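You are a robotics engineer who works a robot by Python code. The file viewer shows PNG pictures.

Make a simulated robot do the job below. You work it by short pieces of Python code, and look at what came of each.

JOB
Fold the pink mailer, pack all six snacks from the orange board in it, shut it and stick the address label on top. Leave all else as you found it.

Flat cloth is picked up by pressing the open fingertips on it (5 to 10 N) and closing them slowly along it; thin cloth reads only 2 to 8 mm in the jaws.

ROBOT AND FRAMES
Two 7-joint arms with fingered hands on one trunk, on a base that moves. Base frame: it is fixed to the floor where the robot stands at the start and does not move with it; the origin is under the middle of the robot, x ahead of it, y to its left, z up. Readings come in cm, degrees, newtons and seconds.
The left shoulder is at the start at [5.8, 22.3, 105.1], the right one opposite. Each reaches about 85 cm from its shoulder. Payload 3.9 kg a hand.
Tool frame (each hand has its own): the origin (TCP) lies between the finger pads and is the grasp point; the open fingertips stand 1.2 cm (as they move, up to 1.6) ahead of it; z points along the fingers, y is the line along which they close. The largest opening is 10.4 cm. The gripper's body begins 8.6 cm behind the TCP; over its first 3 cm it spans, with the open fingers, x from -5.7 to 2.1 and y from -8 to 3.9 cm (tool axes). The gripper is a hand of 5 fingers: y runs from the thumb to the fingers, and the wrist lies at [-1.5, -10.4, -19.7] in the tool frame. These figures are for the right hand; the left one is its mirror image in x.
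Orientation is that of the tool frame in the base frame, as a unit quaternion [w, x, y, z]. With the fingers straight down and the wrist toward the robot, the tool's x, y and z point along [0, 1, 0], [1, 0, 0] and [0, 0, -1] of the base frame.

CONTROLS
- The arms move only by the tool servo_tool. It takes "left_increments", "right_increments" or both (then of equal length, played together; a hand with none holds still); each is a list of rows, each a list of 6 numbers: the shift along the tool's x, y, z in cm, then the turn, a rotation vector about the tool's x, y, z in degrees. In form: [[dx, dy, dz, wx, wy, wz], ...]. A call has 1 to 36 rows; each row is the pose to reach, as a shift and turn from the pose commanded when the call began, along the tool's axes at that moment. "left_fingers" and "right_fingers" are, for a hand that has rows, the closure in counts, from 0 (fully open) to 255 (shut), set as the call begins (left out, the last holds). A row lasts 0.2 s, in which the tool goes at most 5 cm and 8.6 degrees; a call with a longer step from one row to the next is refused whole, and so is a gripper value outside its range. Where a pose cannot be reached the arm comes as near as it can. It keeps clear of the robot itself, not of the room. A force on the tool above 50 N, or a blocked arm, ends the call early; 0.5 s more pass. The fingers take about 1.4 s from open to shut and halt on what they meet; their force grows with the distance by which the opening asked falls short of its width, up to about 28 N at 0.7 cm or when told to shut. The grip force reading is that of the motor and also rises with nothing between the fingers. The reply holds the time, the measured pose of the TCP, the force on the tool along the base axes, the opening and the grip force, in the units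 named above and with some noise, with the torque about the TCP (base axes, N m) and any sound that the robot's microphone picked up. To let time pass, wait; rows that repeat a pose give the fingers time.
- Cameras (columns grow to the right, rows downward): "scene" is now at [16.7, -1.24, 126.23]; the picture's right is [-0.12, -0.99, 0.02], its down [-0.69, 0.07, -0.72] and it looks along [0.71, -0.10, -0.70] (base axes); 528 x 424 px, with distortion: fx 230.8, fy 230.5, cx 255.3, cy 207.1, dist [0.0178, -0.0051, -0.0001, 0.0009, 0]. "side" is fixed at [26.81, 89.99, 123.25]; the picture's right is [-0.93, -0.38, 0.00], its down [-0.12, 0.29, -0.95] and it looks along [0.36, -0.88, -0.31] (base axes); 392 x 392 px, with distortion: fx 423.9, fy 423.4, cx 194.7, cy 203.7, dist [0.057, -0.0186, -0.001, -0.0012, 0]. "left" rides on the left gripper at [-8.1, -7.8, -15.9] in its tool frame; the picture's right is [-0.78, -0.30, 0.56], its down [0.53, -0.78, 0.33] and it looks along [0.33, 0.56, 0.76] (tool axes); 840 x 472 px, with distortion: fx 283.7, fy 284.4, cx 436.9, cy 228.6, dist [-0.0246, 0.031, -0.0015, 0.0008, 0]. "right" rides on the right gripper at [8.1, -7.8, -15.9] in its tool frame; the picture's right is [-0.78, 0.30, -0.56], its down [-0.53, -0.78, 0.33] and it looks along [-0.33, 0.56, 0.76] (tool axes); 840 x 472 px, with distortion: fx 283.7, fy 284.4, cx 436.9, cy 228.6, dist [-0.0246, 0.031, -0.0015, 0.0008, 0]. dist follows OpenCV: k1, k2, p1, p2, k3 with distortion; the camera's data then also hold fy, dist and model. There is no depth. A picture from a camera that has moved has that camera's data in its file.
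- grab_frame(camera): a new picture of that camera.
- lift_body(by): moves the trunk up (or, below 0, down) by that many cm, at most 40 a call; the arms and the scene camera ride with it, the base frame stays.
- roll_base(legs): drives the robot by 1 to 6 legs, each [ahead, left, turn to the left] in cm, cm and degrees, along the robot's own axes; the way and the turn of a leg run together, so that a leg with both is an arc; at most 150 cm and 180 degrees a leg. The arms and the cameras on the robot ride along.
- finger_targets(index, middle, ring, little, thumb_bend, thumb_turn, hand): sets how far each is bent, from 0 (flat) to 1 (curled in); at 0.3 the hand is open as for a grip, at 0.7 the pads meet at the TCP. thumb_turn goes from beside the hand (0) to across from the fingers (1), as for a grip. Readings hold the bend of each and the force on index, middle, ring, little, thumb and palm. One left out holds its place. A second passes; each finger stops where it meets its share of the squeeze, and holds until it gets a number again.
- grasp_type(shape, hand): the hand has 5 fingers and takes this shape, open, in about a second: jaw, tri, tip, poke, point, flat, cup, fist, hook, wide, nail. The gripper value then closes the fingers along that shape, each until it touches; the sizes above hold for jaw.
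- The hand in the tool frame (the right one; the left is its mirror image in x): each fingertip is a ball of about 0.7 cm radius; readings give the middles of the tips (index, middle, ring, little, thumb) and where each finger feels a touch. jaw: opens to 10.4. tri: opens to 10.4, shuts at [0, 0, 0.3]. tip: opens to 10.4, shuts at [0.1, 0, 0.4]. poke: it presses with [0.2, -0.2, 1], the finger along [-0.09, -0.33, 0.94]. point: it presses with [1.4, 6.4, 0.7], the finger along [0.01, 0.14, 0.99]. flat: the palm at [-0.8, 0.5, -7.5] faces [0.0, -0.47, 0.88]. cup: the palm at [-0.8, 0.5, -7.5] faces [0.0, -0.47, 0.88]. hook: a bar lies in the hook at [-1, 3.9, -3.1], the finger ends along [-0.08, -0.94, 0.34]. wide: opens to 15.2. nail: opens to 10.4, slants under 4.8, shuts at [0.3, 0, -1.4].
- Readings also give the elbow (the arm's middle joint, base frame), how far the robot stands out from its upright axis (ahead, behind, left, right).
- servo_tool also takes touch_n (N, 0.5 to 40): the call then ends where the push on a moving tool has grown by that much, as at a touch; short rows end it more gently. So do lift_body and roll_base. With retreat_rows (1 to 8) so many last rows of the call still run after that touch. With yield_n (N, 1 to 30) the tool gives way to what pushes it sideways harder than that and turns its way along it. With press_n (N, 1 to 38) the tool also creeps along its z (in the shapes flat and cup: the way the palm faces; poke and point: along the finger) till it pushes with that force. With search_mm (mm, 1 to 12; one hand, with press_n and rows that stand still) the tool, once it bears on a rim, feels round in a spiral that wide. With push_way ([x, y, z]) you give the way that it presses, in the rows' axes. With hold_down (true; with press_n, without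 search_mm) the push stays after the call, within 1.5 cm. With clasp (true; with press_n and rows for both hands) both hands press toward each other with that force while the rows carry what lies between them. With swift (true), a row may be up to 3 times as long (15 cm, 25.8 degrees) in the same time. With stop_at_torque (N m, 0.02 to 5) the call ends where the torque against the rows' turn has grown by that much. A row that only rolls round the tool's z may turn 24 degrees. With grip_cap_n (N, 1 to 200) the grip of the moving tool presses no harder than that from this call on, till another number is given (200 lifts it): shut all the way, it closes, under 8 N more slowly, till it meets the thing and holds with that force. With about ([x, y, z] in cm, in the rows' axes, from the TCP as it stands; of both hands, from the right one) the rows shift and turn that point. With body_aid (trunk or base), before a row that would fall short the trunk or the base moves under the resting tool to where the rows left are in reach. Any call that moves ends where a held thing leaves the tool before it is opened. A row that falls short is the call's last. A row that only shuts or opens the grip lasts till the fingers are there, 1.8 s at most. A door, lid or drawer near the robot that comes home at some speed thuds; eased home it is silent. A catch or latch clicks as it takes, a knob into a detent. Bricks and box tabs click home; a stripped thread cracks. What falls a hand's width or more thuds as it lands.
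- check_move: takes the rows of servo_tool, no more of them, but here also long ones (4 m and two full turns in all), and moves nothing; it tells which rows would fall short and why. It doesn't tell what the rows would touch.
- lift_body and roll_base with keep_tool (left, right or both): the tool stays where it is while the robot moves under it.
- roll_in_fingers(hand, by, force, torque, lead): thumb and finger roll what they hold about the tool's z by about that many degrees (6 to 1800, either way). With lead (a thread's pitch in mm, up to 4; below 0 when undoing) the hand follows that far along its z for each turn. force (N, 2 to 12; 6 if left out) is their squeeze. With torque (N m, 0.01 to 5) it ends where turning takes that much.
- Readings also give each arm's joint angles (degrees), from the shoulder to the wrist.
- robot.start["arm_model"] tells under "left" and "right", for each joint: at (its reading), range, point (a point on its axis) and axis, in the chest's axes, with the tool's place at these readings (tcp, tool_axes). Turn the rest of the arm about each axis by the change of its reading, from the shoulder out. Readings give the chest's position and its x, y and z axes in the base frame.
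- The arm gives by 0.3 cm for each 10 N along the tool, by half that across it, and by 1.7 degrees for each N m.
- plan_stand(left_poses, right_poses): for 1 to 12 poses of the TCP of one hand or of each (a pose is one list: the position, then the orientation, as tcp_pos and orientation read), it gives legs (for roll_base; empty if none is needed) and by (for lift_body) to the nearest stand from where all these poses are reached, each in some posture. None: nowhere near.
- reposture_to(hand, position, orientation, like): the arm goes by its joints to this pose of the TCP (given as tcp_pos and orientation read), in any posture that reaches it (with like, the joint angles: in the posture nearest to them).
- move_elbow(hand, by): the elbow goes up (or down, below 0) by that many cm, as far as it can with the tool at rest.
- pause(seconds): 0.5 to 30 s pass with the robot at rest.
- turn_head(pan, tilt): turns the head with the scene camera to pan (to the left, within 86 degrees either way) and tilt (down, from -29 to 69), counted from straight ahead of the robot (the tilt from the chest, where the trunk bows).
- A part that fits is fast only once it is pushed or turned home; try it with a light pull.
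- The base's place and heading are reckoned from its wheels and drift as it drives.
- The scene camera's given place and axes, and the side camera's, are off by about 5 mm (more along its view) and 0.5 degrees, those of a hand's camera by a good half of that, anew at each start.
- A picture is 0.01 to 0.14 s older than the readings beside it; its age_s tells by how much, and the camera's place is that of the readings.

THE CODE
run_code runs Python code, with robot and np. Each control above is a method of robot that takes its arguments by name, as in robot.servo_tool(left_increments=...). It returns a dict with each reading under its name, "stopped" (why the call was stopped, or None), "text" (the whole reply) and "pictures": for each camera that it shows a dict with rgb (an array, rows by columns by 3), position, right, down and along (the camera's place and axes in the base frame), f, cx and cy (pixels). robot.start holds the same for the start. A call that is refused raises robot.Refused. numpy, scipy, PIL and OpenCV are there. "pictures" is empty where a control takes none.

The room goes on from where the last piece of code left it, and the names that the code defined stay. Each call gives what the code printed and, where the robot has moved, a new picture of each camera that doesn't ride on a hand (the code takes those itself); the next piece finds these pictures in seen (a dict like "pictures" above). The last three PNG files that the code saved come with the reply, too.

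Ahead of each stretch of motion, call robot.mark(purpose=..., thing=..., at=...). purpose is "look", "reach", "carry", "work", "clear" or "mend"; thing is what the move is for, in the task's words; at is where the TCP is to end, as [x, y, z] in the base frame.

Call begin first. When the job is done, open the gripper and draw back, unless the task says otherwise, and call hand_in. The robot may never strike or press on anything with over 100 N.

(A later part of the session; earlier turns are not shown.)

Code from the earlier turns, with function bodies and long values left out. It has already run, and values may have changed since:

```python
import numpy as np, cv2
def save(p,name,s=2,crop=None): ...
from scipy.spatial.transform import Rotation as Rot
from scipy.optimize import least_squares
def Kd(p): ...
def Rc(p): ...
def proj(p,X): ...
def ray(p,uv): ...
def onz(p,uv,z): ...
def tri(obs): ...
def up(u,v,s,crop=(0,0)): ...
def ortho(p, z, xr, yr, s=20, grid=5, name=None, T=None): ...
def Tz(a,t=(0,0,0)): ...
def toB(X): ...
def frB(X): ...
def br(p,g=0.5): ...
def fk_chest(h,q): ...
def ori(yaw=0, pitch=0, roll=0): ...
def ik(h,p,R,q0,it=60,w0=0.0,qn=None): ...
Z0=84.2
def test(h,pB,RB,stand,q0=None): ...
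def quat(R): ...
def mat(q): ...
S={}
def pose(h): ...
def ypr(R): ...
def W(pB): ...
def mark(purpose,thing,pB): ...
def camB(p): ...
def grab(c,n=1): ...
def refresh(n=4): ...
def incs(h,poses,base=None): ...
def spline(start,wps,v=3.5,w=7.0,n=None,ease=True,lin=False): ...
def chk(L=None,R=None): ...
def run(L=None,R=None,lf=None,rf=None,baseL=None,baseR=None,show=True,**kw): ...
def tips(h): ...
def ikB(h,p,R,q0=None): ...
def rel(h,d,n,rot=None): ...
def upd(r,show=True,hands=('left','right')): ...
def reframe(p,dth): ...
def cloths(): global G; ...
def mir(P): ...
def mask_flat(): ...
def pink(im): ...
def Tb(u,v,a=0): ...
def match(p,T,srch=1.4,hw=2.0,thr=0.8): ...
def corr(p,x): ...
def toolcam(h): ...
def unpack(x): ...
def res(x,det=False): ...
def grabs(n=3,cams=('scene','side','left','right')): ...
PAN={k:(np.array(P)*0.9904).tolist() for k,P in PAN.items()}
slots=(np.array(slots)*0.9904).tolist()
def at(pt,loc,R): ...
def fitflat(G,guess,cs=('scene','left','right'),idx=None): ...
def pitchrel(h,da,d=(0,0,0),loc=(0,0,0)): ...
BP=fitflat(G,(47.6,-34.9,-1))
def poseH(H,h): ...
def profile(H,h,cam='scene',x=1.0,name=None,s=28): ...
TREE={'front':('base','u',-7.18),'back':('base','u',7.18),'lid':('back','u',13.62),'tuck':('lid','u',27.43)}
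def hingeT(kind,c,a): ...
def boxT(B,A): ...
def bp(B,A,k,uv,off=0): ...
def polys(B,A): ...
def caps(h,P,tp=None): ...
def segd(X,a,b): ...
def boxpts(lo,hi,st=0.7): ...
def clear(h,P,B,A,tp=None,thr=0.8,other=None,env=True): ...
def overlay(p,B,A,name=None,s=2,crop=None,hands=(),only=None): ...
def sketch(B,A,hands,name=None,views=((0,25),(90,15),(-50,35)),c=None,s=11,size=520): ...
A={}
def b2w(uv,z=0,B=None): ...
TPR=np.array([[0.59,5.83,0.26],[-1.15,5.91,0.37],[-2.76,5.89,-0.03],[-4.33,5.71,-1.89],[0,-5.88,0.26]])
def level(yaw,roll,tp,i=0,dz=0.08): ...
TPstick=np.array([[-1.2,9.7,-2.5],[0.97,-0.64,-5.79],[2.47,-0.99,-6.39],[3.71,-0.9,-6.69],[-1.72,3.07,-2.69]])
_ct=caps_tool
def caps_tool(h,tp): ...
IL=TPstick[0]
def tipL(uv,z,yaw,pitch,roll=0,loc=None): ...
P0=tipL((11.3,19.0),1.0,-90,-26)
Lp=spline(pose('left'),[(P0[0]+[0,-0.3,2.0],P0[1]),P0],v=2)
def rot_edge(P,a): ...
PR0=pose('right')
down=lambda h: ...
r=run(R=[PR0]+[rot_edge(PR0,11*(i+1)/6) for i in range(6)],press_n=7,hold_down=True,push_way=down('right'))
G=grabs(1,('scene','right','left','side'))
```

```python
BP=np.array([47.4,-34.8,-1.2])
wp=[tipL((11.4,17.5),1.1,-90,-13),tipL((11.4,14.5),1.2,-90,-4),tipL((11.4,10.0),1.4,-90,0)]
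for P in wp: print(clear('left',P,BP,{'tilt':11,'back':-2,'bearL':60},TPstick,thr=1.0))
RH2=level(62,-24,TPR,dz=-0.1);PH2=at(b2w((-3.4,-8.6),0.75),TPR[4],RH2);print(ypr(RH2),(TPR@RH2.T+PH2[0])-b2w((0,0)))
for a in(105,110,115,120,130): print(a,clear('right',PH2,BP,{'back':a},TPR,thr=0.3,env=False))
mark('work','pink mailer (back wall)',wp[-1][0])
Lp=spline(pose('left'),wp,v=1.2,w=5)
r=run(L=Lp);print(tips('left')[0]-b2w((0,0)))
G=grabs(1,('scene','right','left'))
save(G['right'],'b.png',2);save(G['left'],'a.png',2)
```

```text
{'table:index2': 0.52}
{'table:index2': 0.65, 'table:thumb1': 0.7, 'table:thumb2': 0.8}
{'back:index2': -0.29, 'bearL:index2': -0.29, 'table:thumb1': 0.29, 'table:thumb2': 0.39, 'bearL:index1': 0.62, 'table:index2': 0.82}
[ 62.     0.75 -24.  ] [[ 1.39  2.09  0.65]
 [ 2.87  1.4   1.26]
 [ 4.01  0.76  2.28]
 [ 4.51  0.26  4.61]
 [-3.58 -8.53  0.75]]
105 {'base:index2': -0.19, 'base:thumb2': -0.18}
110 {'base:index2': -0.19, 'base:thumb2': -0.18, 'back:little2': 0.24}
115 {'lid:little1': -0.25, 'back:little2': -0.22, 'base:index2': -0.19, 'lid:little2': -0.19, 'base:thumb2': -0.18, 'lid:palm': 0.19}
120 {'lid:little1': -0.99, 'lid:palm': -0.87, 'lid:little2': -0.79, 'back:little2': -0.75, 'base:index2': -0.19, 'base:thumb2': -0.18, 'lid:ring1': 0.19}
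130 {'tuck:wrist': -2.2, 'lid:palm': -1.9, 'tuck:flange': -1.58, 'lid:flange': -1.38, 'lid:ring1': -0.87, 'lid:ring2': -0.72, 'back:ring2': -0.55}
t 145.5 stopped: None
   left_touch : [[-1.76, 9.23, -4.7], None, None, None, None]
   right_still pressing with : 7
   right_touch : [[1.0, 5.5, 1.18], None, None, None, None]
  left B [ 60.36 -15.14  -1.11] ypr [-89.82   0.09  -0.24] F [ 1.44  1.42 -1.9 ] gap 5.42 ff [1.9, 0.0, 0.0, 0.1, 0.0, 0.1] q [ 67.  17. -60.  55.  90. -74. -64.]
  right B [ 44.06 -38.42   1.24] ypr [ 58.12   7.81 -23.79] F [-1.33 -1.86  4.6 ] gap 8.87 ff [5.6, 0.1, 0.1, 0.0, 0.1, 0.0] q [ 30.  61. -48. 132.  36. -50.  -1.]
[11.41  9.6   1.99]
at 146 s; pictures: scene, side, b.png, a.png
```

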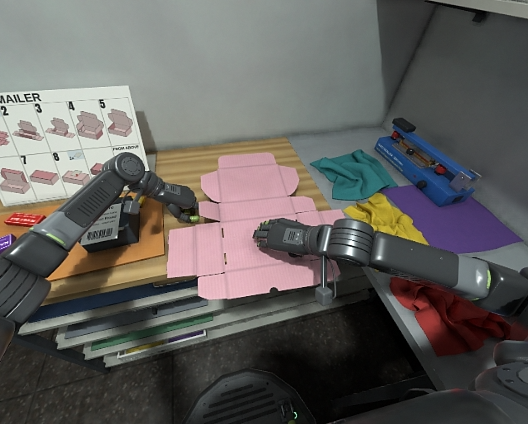

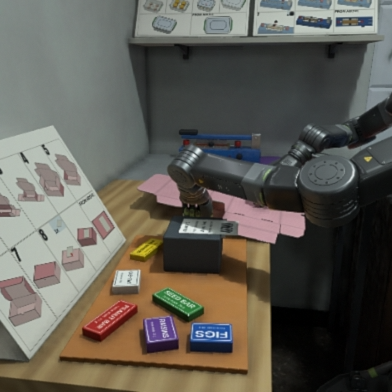

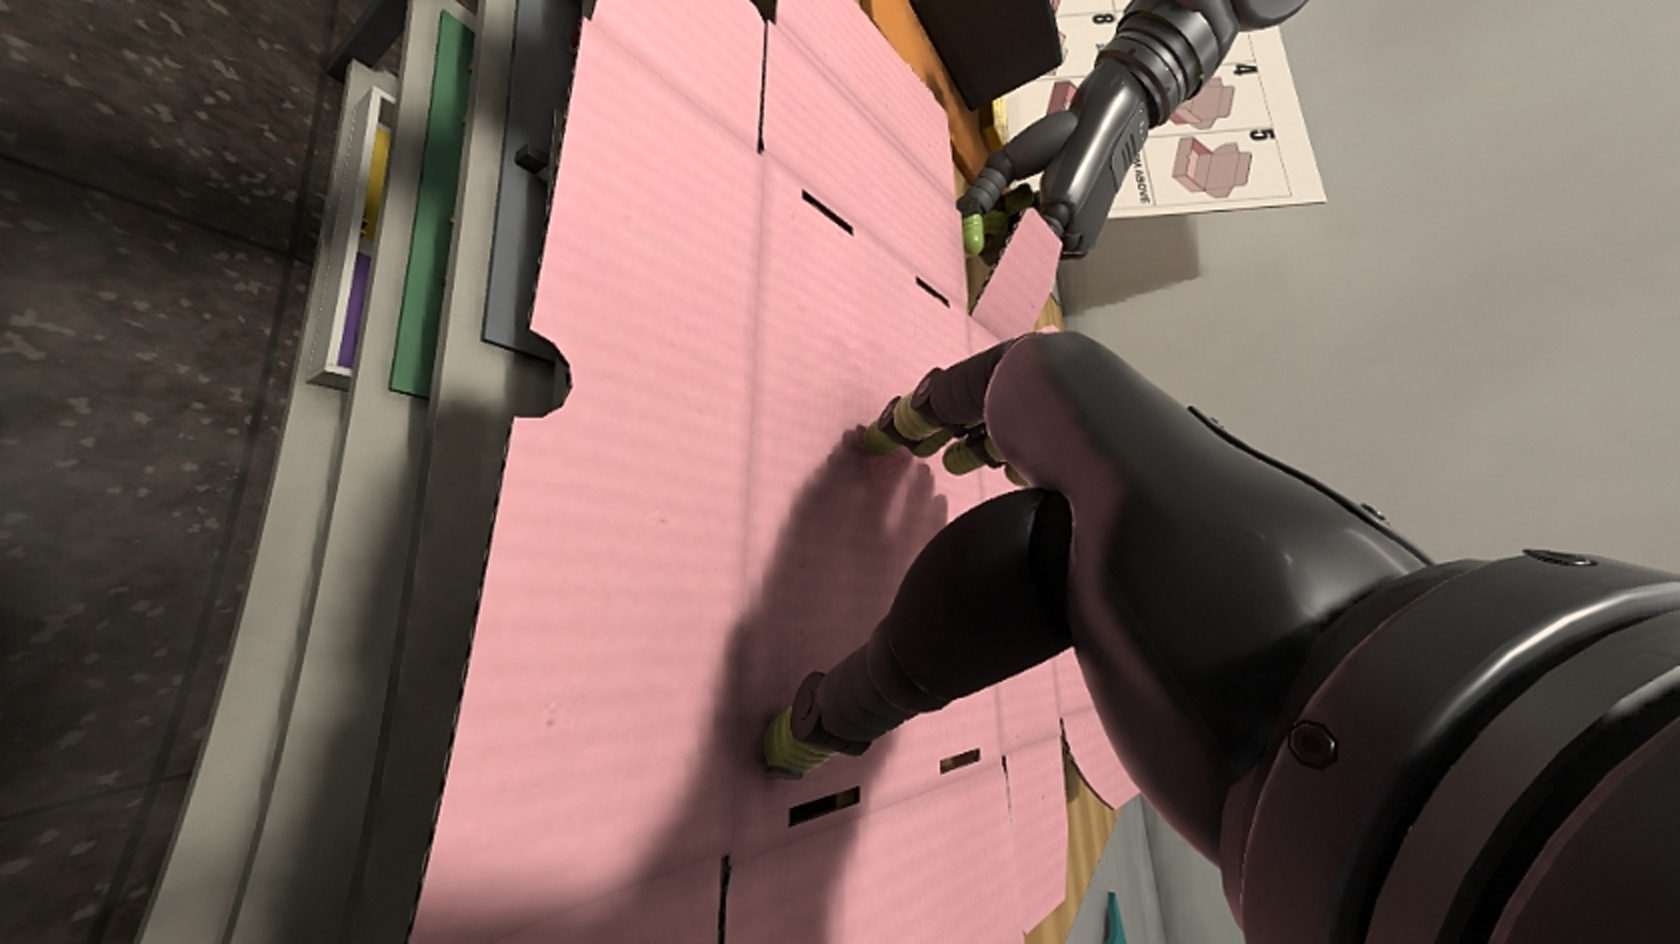

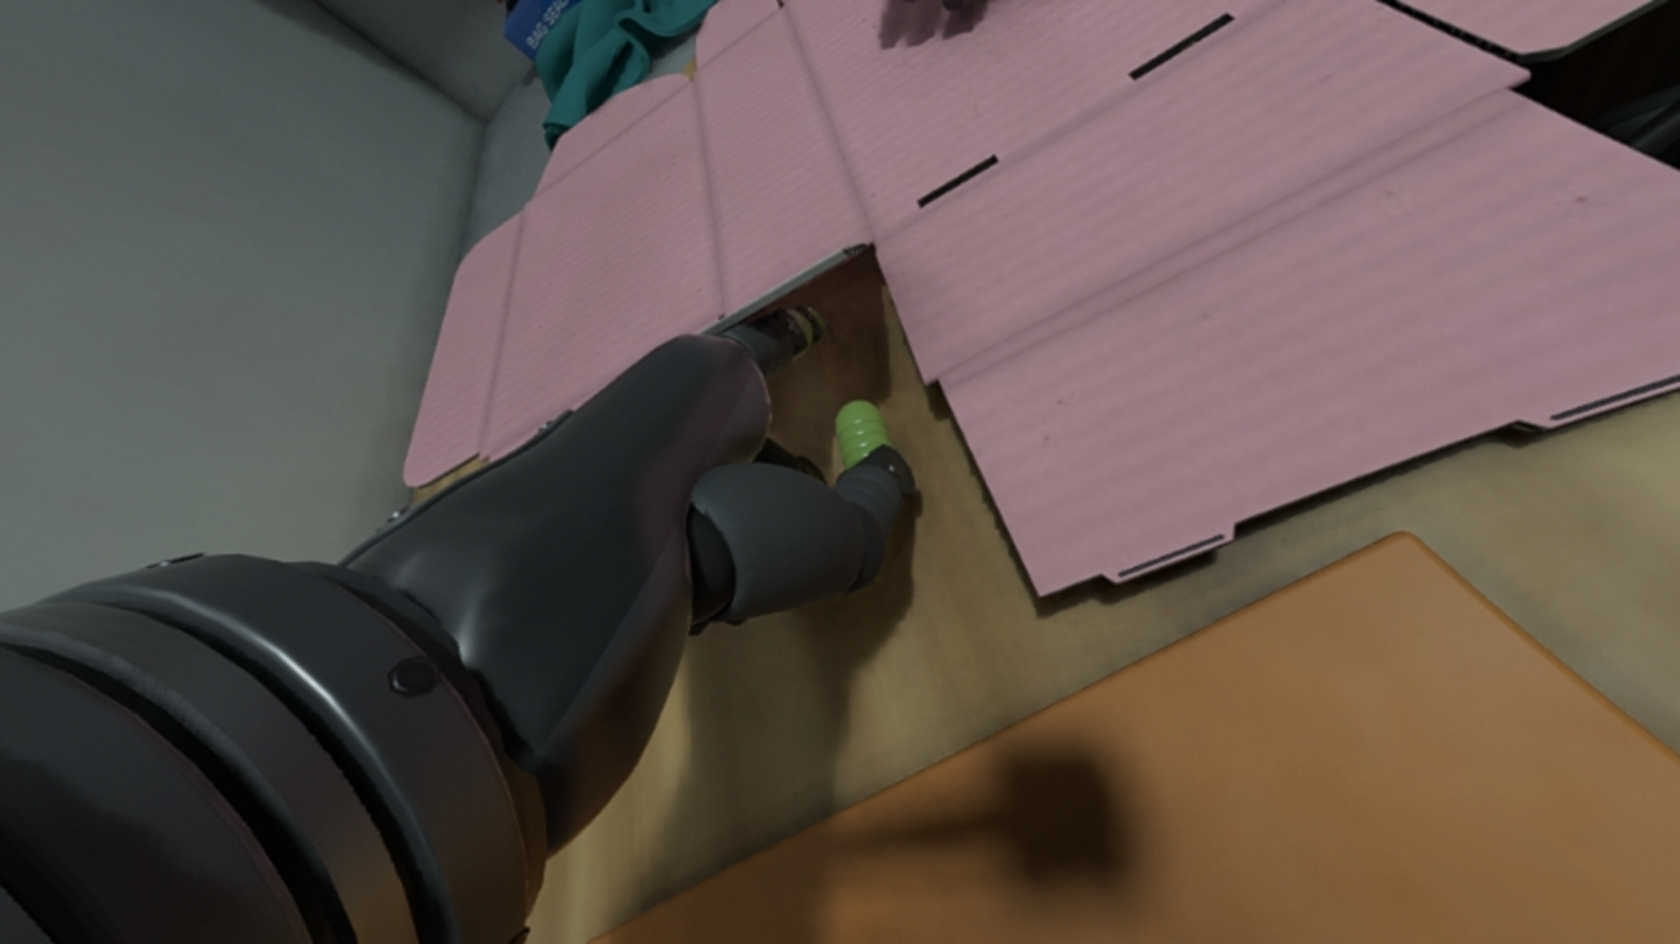

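```python
mark('work','pink mailer (hold the base)',PH2[0])
P=pose('right');P1=rot_edge(P,-6)
Rp=spline(P,[P1,(PH2[0]+[0,0,0.1],PH2[1])],n=8)
r=run(R=Rp+[Rp[-1]],press_n=16,hold_down=True,push_way=down('right'));print(tips('right')-b2w((0,0)),tips('left')[0]-b2w((0,0)))
G=grabs(1,('scene','right','left','side'))
def inpoly(P,X):
    P=np.asarray(P);x,y=X[:,0],X[:,1];ins=np.zeros(len(X),bool)
    for i in range(len(P)):
        (x1,y1),(x2,y2)=P[i],P[(i+1)%len(P)]
        if y1==y2: continue
        ins^=((y1>y)!=(y2>y))&(x<(x2-x1)*(y-y1)/(y2-y1)+x1)
    return ins
ES=[]
def on_hinge(k,a,b):
    for kk,(par,kind,c) in TREE.items():
        if kk==k or par==k:
            j=0 if kind=='u' else 1
            if abs(a[j]-c)<0.08 and abs(b[j]-c)<0.08: return kk
    return None
for k,P in list(PAN.items())+[('base',s) for s in slots]:
    P=np.array(P)
    for i in range(len(P)):
        a,b=P[i],P[(i+1)%len(P)];L=np.linalg.norm(b-a)
        if L<0.9: continue
        hg=on_hinge(k,a,b)
        if hg is not None and hg!=k: continue
        n=max(1,int(L/0.7))
        for j in range(n): ES.append((k,a+(b-a)*(j+.5)/n,(b-a)/L,hg))
EK=np.array([e[0] for e in ES]);EP=np.array([e[1] for e in ES]);ED=np.array([e[2] for e in ES]);EH=[e[3] for e in ES]
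def armcaps(s):
    C=[]
    for h in('left','right'):
        P=poseH({'S':s},h);C+=caps(h,P,s[h+'_fingertips']);w=P[0]+P[1]@np.array([1.5 if h=='left' else -1.5,-10.4,-19.7]);e=toB(s[h+'_elbow'])-[0,0,Z0]
        C.append(('fore',w,e,5.2))
    return C
def edge3d(T,cam):
    X=np.zeros((len(EP),3));D=np.zeros((len(EP),3))
    for k in PAN:
        m=EK==k;Tk=T[k];off=0 if (cam-Tk[:3,3])@Tk[:3,2]>0 else -0.25
        X[m]=np.c_[EP[m],np.full(m.sum(),off)]@Tk[:3,:3].T+Tk[:3,3];D[m]=np.c_[ED[m],np.zeros(m.sum())]@Tk[:3,:3].T
    return X,D
def visible(T,X,p,C):
    cam=p['position'];vis=np.ones(len(X),bool)
    for k,P in PAN.items():
        Ti=np.linalg.inv(T[k]);c=Ti[:3,:3]@cam+Ti[:3,3];Y=X@Ti[:3,:3].T+Ti[:3,3]
        den=Y[:,2]-c[2];t=(-0.12-c[2])/np.where(abs(den)<1e-6,1e-6,den);L=np.linalg.norm(Y-c,axis=1)
        H=c+t[:,None]*(Y-c);vis&=~((t>0)&((1-t)*L>0.6)&inpoly(P,H[:,:2])&(EK!=k))
    d=X-cam;L=np.linalg.norm(d,axis=1);d=d/L[:,None]
    for n,a,b,r in C:
        if min(np.linalg.norm(a-cam),np.linalg.norm(b-cam))<r+1.5: continue
        for Q in np.linspace(a,b,max(1,int(np.linalg.norm(b-a)/r*1.5)+1)):
            t=d@(Q-cam);vis&=~((t>0)&(t<L+0.3)&(np.linalg.norm(cam+d*t[:,None]-Q,axis=1)<r+0.35))
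    Xc=(X-cam)@Rc(p).T;uv=proj(p,X);h,w=p['rgb'].shape[:2]
    return vis&(Xc[:,2]>2)&(np.hypot(Xc[:,0],Xc[:,1])<1.8*Xc[:,2])&(uv[:,0]>8)&(uv[:,0]<w-8)&(uv[:,1]>8)&(uv[:,1]<h-8)
from scipy.ndimage import map_coordinates
def gradimg(p):
    if '_g' not in p:
        im=np.log(p['rgb'].astype(np.float32)+12);f=np.dstack([im.mean(2)*1.0,(im[...,0]-im[...,1])*3,(im[...,2]-im[...,1])*2])
        f=cv2.GaussianBlur(f,(0,0),0.7);p['_g']=(cv2.Sobel(f,cv2.CV_32F,1,0)/8,cv2.Sobel(f,cv2.CV_32F,0,1)/8)
    return p['_g']
def measure(G,B,A,cs,rng):
    T=boxT(B,A);C=armcaps(G['S']);M=[]
    flat=np.array([hg is not None and abs(A.get(hg,0))<25 for hg in EH])
    for c in cs:
        p=G[c];X,D=edge3d(T,p['position']);m=np.where(visible(T,X,p,C)&~flat)[0]
        if not len(m): continue
        uv=proj(p,X[m]);t=proj(p,X[m]+0.05*D[m])-uv;t/=np.linalg.norm(t,axis=1,keepdims=True)+1e-9;nr=np.c_[-t[:,1],t[:,0]]
        k=np.maximum(rng*p['f']/np.linalg.norm(X[m]-p['position'],axis=1),1.5);ss=np.linspace(-1,1,41)[None]*k[:,None]
        gx,gy=gradimg(p);g=0
        for ch in range(3):
            acc=0
            for o in(-1.5,0,1.5):
                Q=uv[:,None]+ss[...,None]*nr[:,None]+o*t[:,None];co=[Q[...,1],Q[...,0]]
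                acc=acc+map_coordinates(gx[...,ch],co,order=1)*nr[:,:1]+map_coordinates(gy[...,ch],co,order=1)*nr[:,1:]
            g=g+(acc/3)**2
        g=np.sqrt(g);sc=np.minimum(g,0.12+0.1*g)*np.exp(-0.5*(ss/k[:,None])**2/0.8);j=sc.argmax(1);ii=np.arange(len(m));ok=(g[ii,j]>0.012)&(j>0)&(j<40)
        M.append((c,m[ok],(uv+ss[ii,j][:,None]*nr)[ok],nr[ok],len(m),np.minimum(g[:,18:23].max(1),0.08)/0.08))
    return M
def fit(G,B,A,free,cs=('scene','left','right'),rngs=(1.2,0.8,0.5,0.3,0.25),pose=True,quiet=False):
    B=np.array(B,float);A=dict(A);x=np.r_[B if pose else [],[A.get(k,0) for k in free]];x0=x.copy();o=3 if pose else 0
    def st(x):
        a=dict(A);a.update(zip(free,x[o:]));return (x[:3] if pose else B),a
    for rg in rngs:
        M=measure(G,*st(x),cs,rg)
        def f(x):
            T=boxT(*st(x));return np.r_[np.concatenate([((proj(G[c],edge3d(T,G[c]['position'])[0][m])-uv)*nr).sum(1)/(0.6 if c=='scene' else 1.0) for c,m,uv,nr,_,_ in M]),(x-x0)/np.r_[[1,1,3][:o],[30]*len(free)]]
        s=least_squares(f,x,loss='cauchy',f_scale=1.0+rg,max_nfev=12);x=s.x
    Bn,An=st(x);An={k:round(float(v),1) for k,v in An.items()}
    if not quiet: print('fit',Bn,{k:An[k] for k in free},[(c,len(m),n,round(float(q.mean()),2)) for c,m,_,_,n,q in M],'med',round(float(np.median(np.abs(s.fun))),2))
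    return Bn,An
def scan(G,B,A,k,vals,cs=('scene','left','right'),pan=None):
    out=[];C=armcaps(G['S'])
    kids={k}
    for _ in range(3): kids|={c for c,(par,_,_) in TREE.items() if par in kids}
    if pan: kids=set(pan)
    for v in vals:
        a=dict(A);a[k]=v;T=boxT(B,a);sc=0;n=0
        for c in cs:
            p=G[c];X,D=edge3d(T,p['position']);m=visible(T,X,p,C)&np.isin(EK,list(kids))&np.array([h is None for h in EH])
            if not m.any(): continue
            uv=proj(p,X[m]);t=proj(p,X[m]+0.05*D[m])-uv;t/=np.linalg.norm(t,axis=1,keepdims=True)+1e-9;nr=np.c_[-t[:,1],t[:,0]];gx,gy=gradimg(p);best=0
            for o in(-1.5,0,1.5):
                Q=uv+o*nr;co=[Q[:,1],Q[:,0]];best=np.maximum(best,np.sqrt(sum((map_coordinates(gx[...,ch],co,order=1)*nr[:,0]+map_coordinates(gy[...,ch],co,order=1)*nr[:,1])**2 for ch in range(3))))
            sc+=np.minimum(best,0.08).sum()/0.08;n+=m.sum()
        out.append(sc/(n+8))
    j=int(np.argmax(out));print('scan',k,vals[j],round(out[j],2));return float(vals[j])
A={'bearL':35}
A['back']=scan(G,BP,A,'back',np.arange(0,60,1.5))
BP,A=fit(G,BP,A,['tilt','back','lid','bearL','tuck'])
overlay(G['scene'],BP,A,'a.png',6,(130,110,380,320));overlay(G['right'],BP,A,'b.png',2);overlay(G['left'],BP,A,'c.png',2);
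```

```text
t 148.3 stopped: None
   left_touch : [[-1.2, 9.6, -2.65], None, None, None, None]
   right_still pressing with : 16
   right_touch : [[0.89, 5.49, 1.13], None, None, None, None]
  left B [ 60.21 -15.1   -1.15] ypr [-90.05  -0.24  -0.09] F [ 0.11  2.33 -2.6 ] gap 4.75 ff [3.0, 0.1, 0.1, 0.1, 0.0, 0.1] q [ 67.  17. -60.  55.  90. -74. -63.]
  right B [ 46.34 -37.81   1.16] ypr [ 61.32   2.28 -23.93] F [-2.02 -4.06 15.2 ] gap 9.61 ff [15.9, 0.1, 0.0, 0.0, 0.1, 0.0] q [ 38.  55. -51. 127.  41. -58.  -6.]
[[ 0.97  1.53  0.63]
 [ 2.77  1.73  1.47]
 [ 3.99  1.05  2.42]
 [ 4.37  0.49  4.8 ]
 [-3.78 -8.22  0.78]] [12.16 10.49  0.83]
scan back 7.5 0.62
fit [ 47.16 -34.86  -2.23] {'tilt': 0.9, 'back': -0.3, 'lid': 9.7, 'bearL': 38.1, 'tuck': -0.2} [('scene', 199, 249, 0.52), ('left', 101, 136, 0.57), ('right', 123, 142, 0.57)] med 0.52
at 150 s; pictures: scene, side, a.png, b.png, c.png
```

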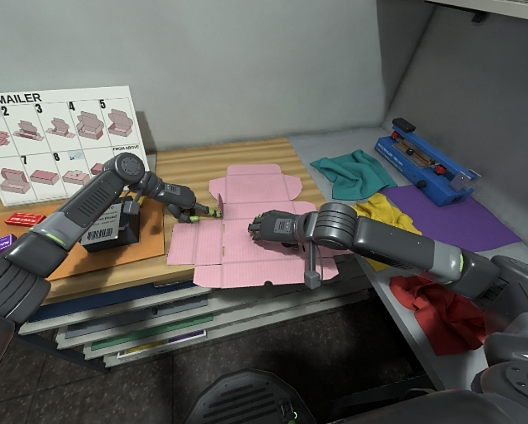

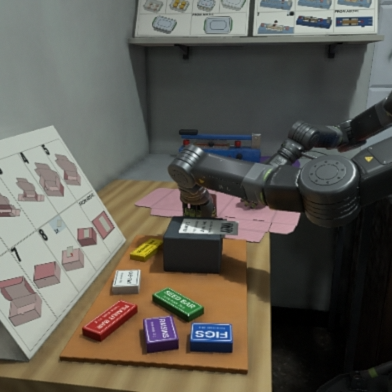

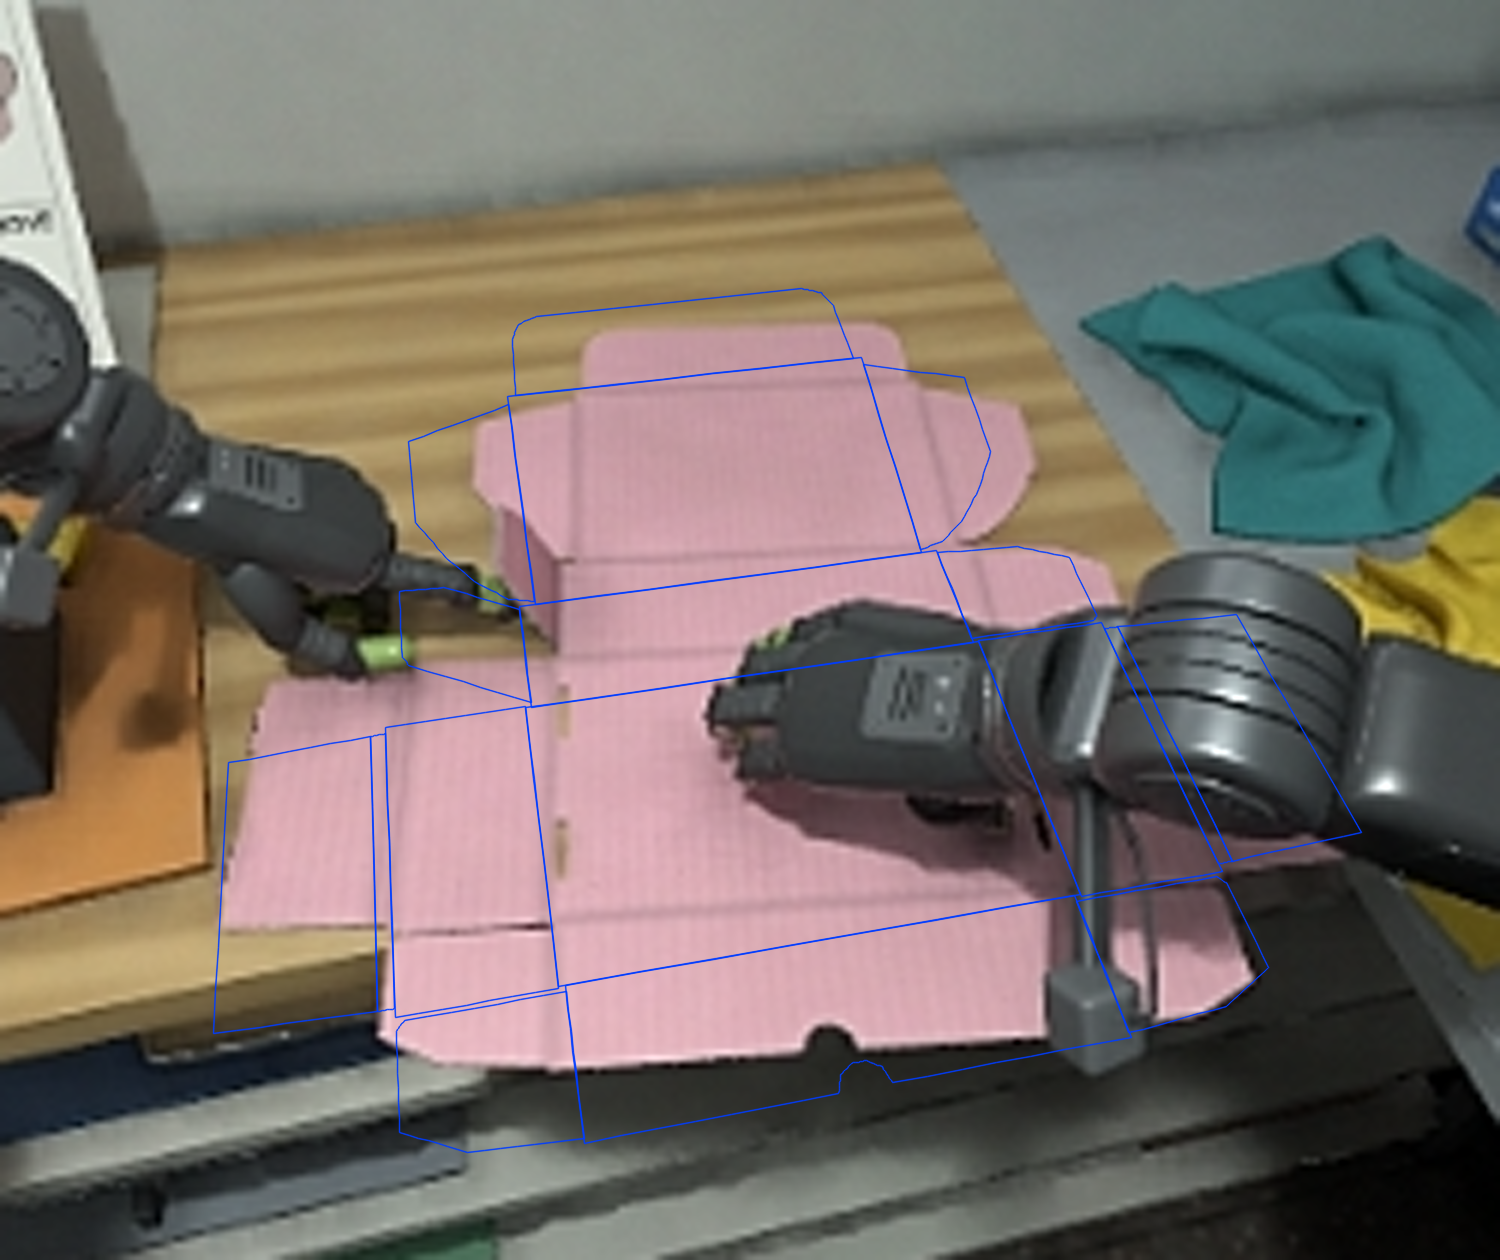

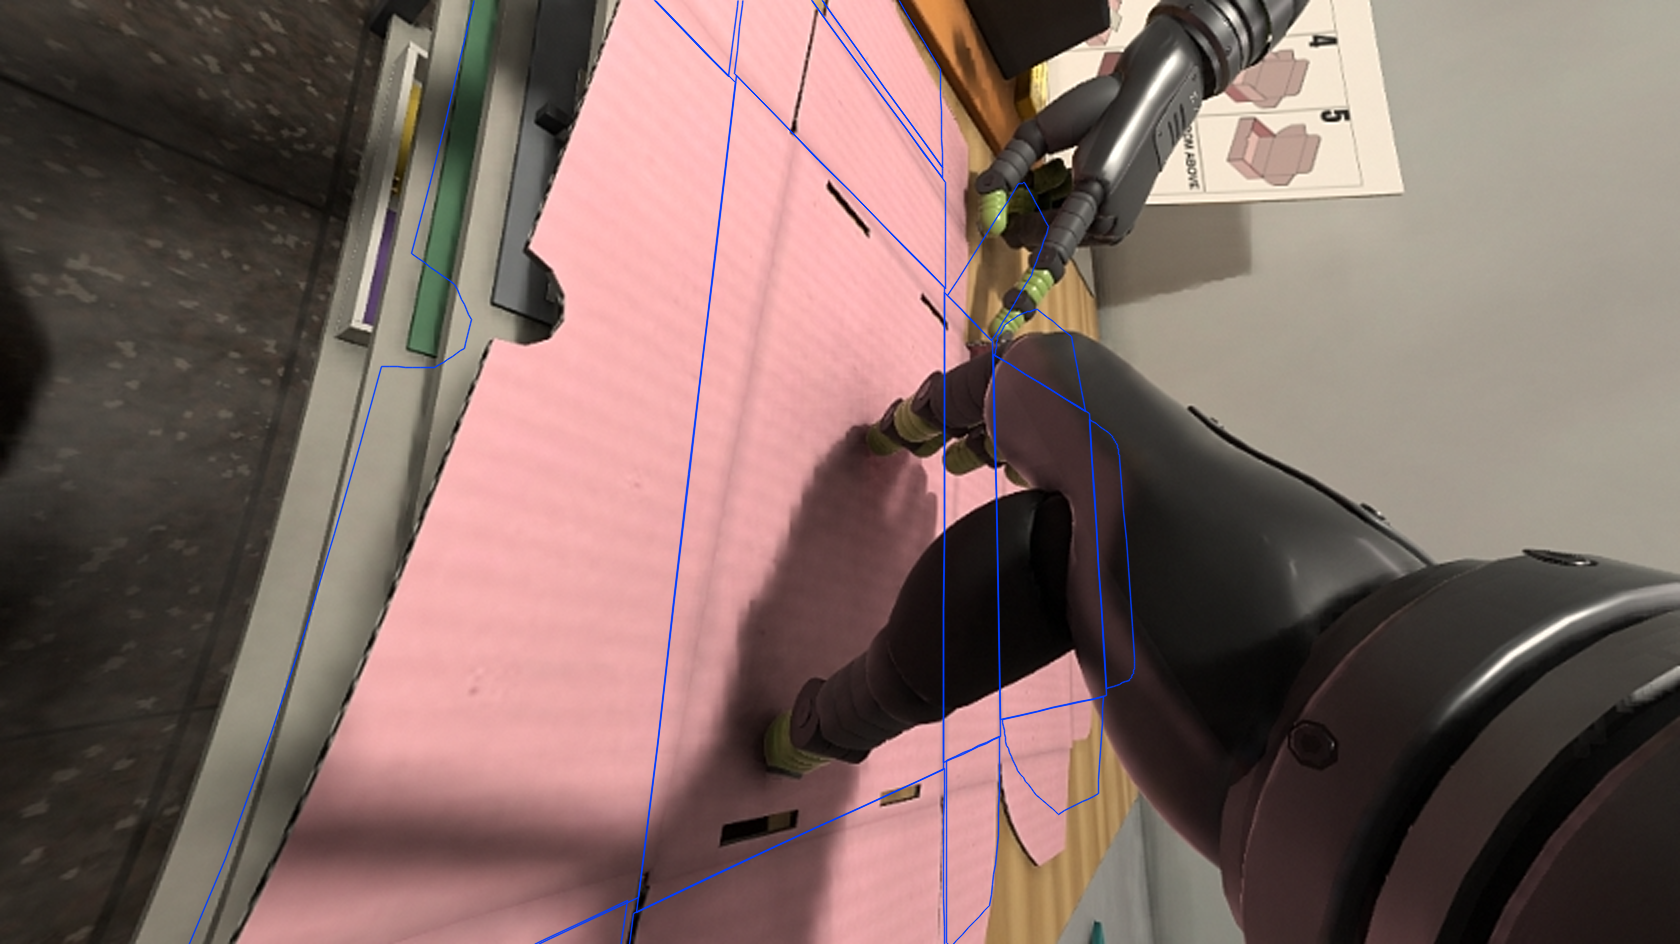

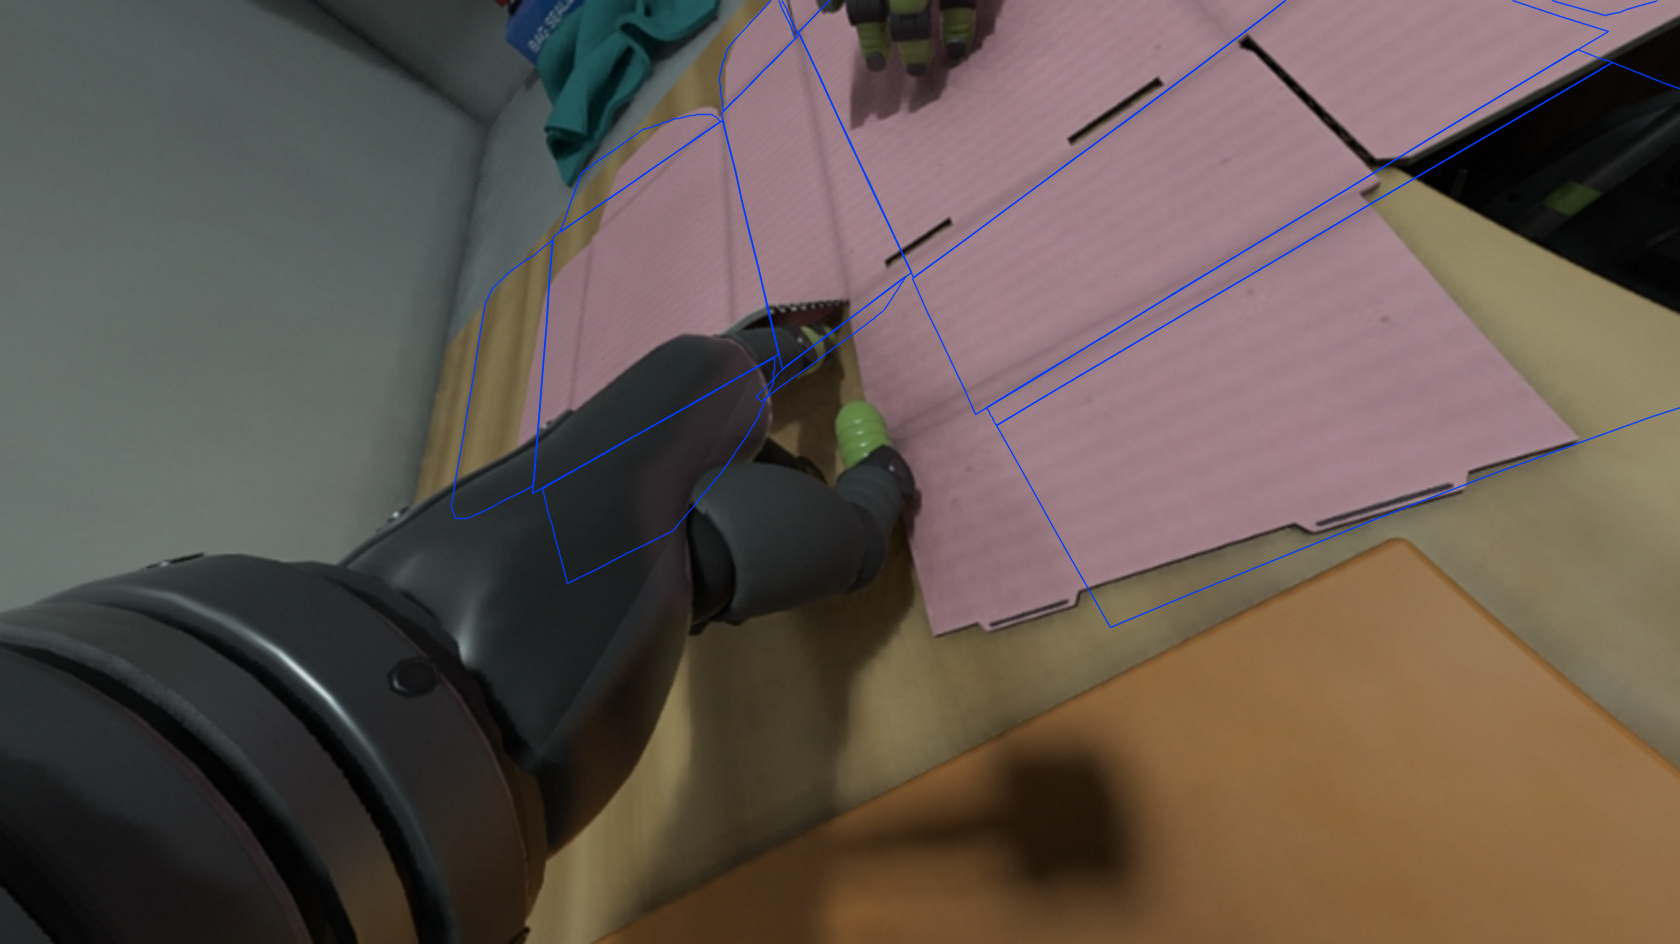

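```python
A={'bearL':70,'back':3}
BP,A=fit(G,(49.6,-35.2,-8),A,['tilt','back','lid'],rngs=(1.5,1.2,0.8,0.5,0.3))
A['bearL']=scan(G,BP,A,'bearL',np.arange(30,120,2))
BP,A=fit(G,BP,A,['tilt','back','lid','bearL'],rngs=(0.5,0.3,0.25))
overlay(G['scene'],BP,A,'a.png',6,(130,110,400,320));overlay(G['right'],BP,A,'b.png',2);overlay(G['left'],BP,A,'c.png',2);
def w2b(X,B=None):
    T=Tb(*(BP if B is None else B));Y=(np.array(X)-T[:3,3])@T[:3,:3];return Y
print(w2b(tips('left')),w2b(tips('right')))
```

```text
fit [ 48.64 -35.43  -9.15] {'tilt': 0.2, 'back': -0.3, 'lid': 1.7} [('scene', 253, 253, 0.96), ('left', 137, 157, 0.75), ('right', 156, 157, 0.96)] med 0.2
scan bearL 52 0.79
fit [ 48.64 -35.44  -9.16] {'tilt': 0.2, 'back': -0.1, 'lid': 1.3, 'bearL': 52.4} [('scene', 255, 258, 0.93), ('left', 144, 152, 0.81), ('right', 158, 159, 0.96)] med 0.18
[[ 9.01 12.72  0.83]
 [ 9.05 22.69  4.64]
 [10.48 23.27  5.24]
 [11.72 23.38  5.54]
 [ 6.98 18.61  1.53]] [[-0.61  2.1   0.63]
 [ 1.14  2.59  1.47]
 [ 2.44  2.11  2.42]
 [ 2.91  1.61  4.8 ]
 [-3.75 -8.29  0.78]]
at 150 s; pictures: a.png, b.png, c.png
```

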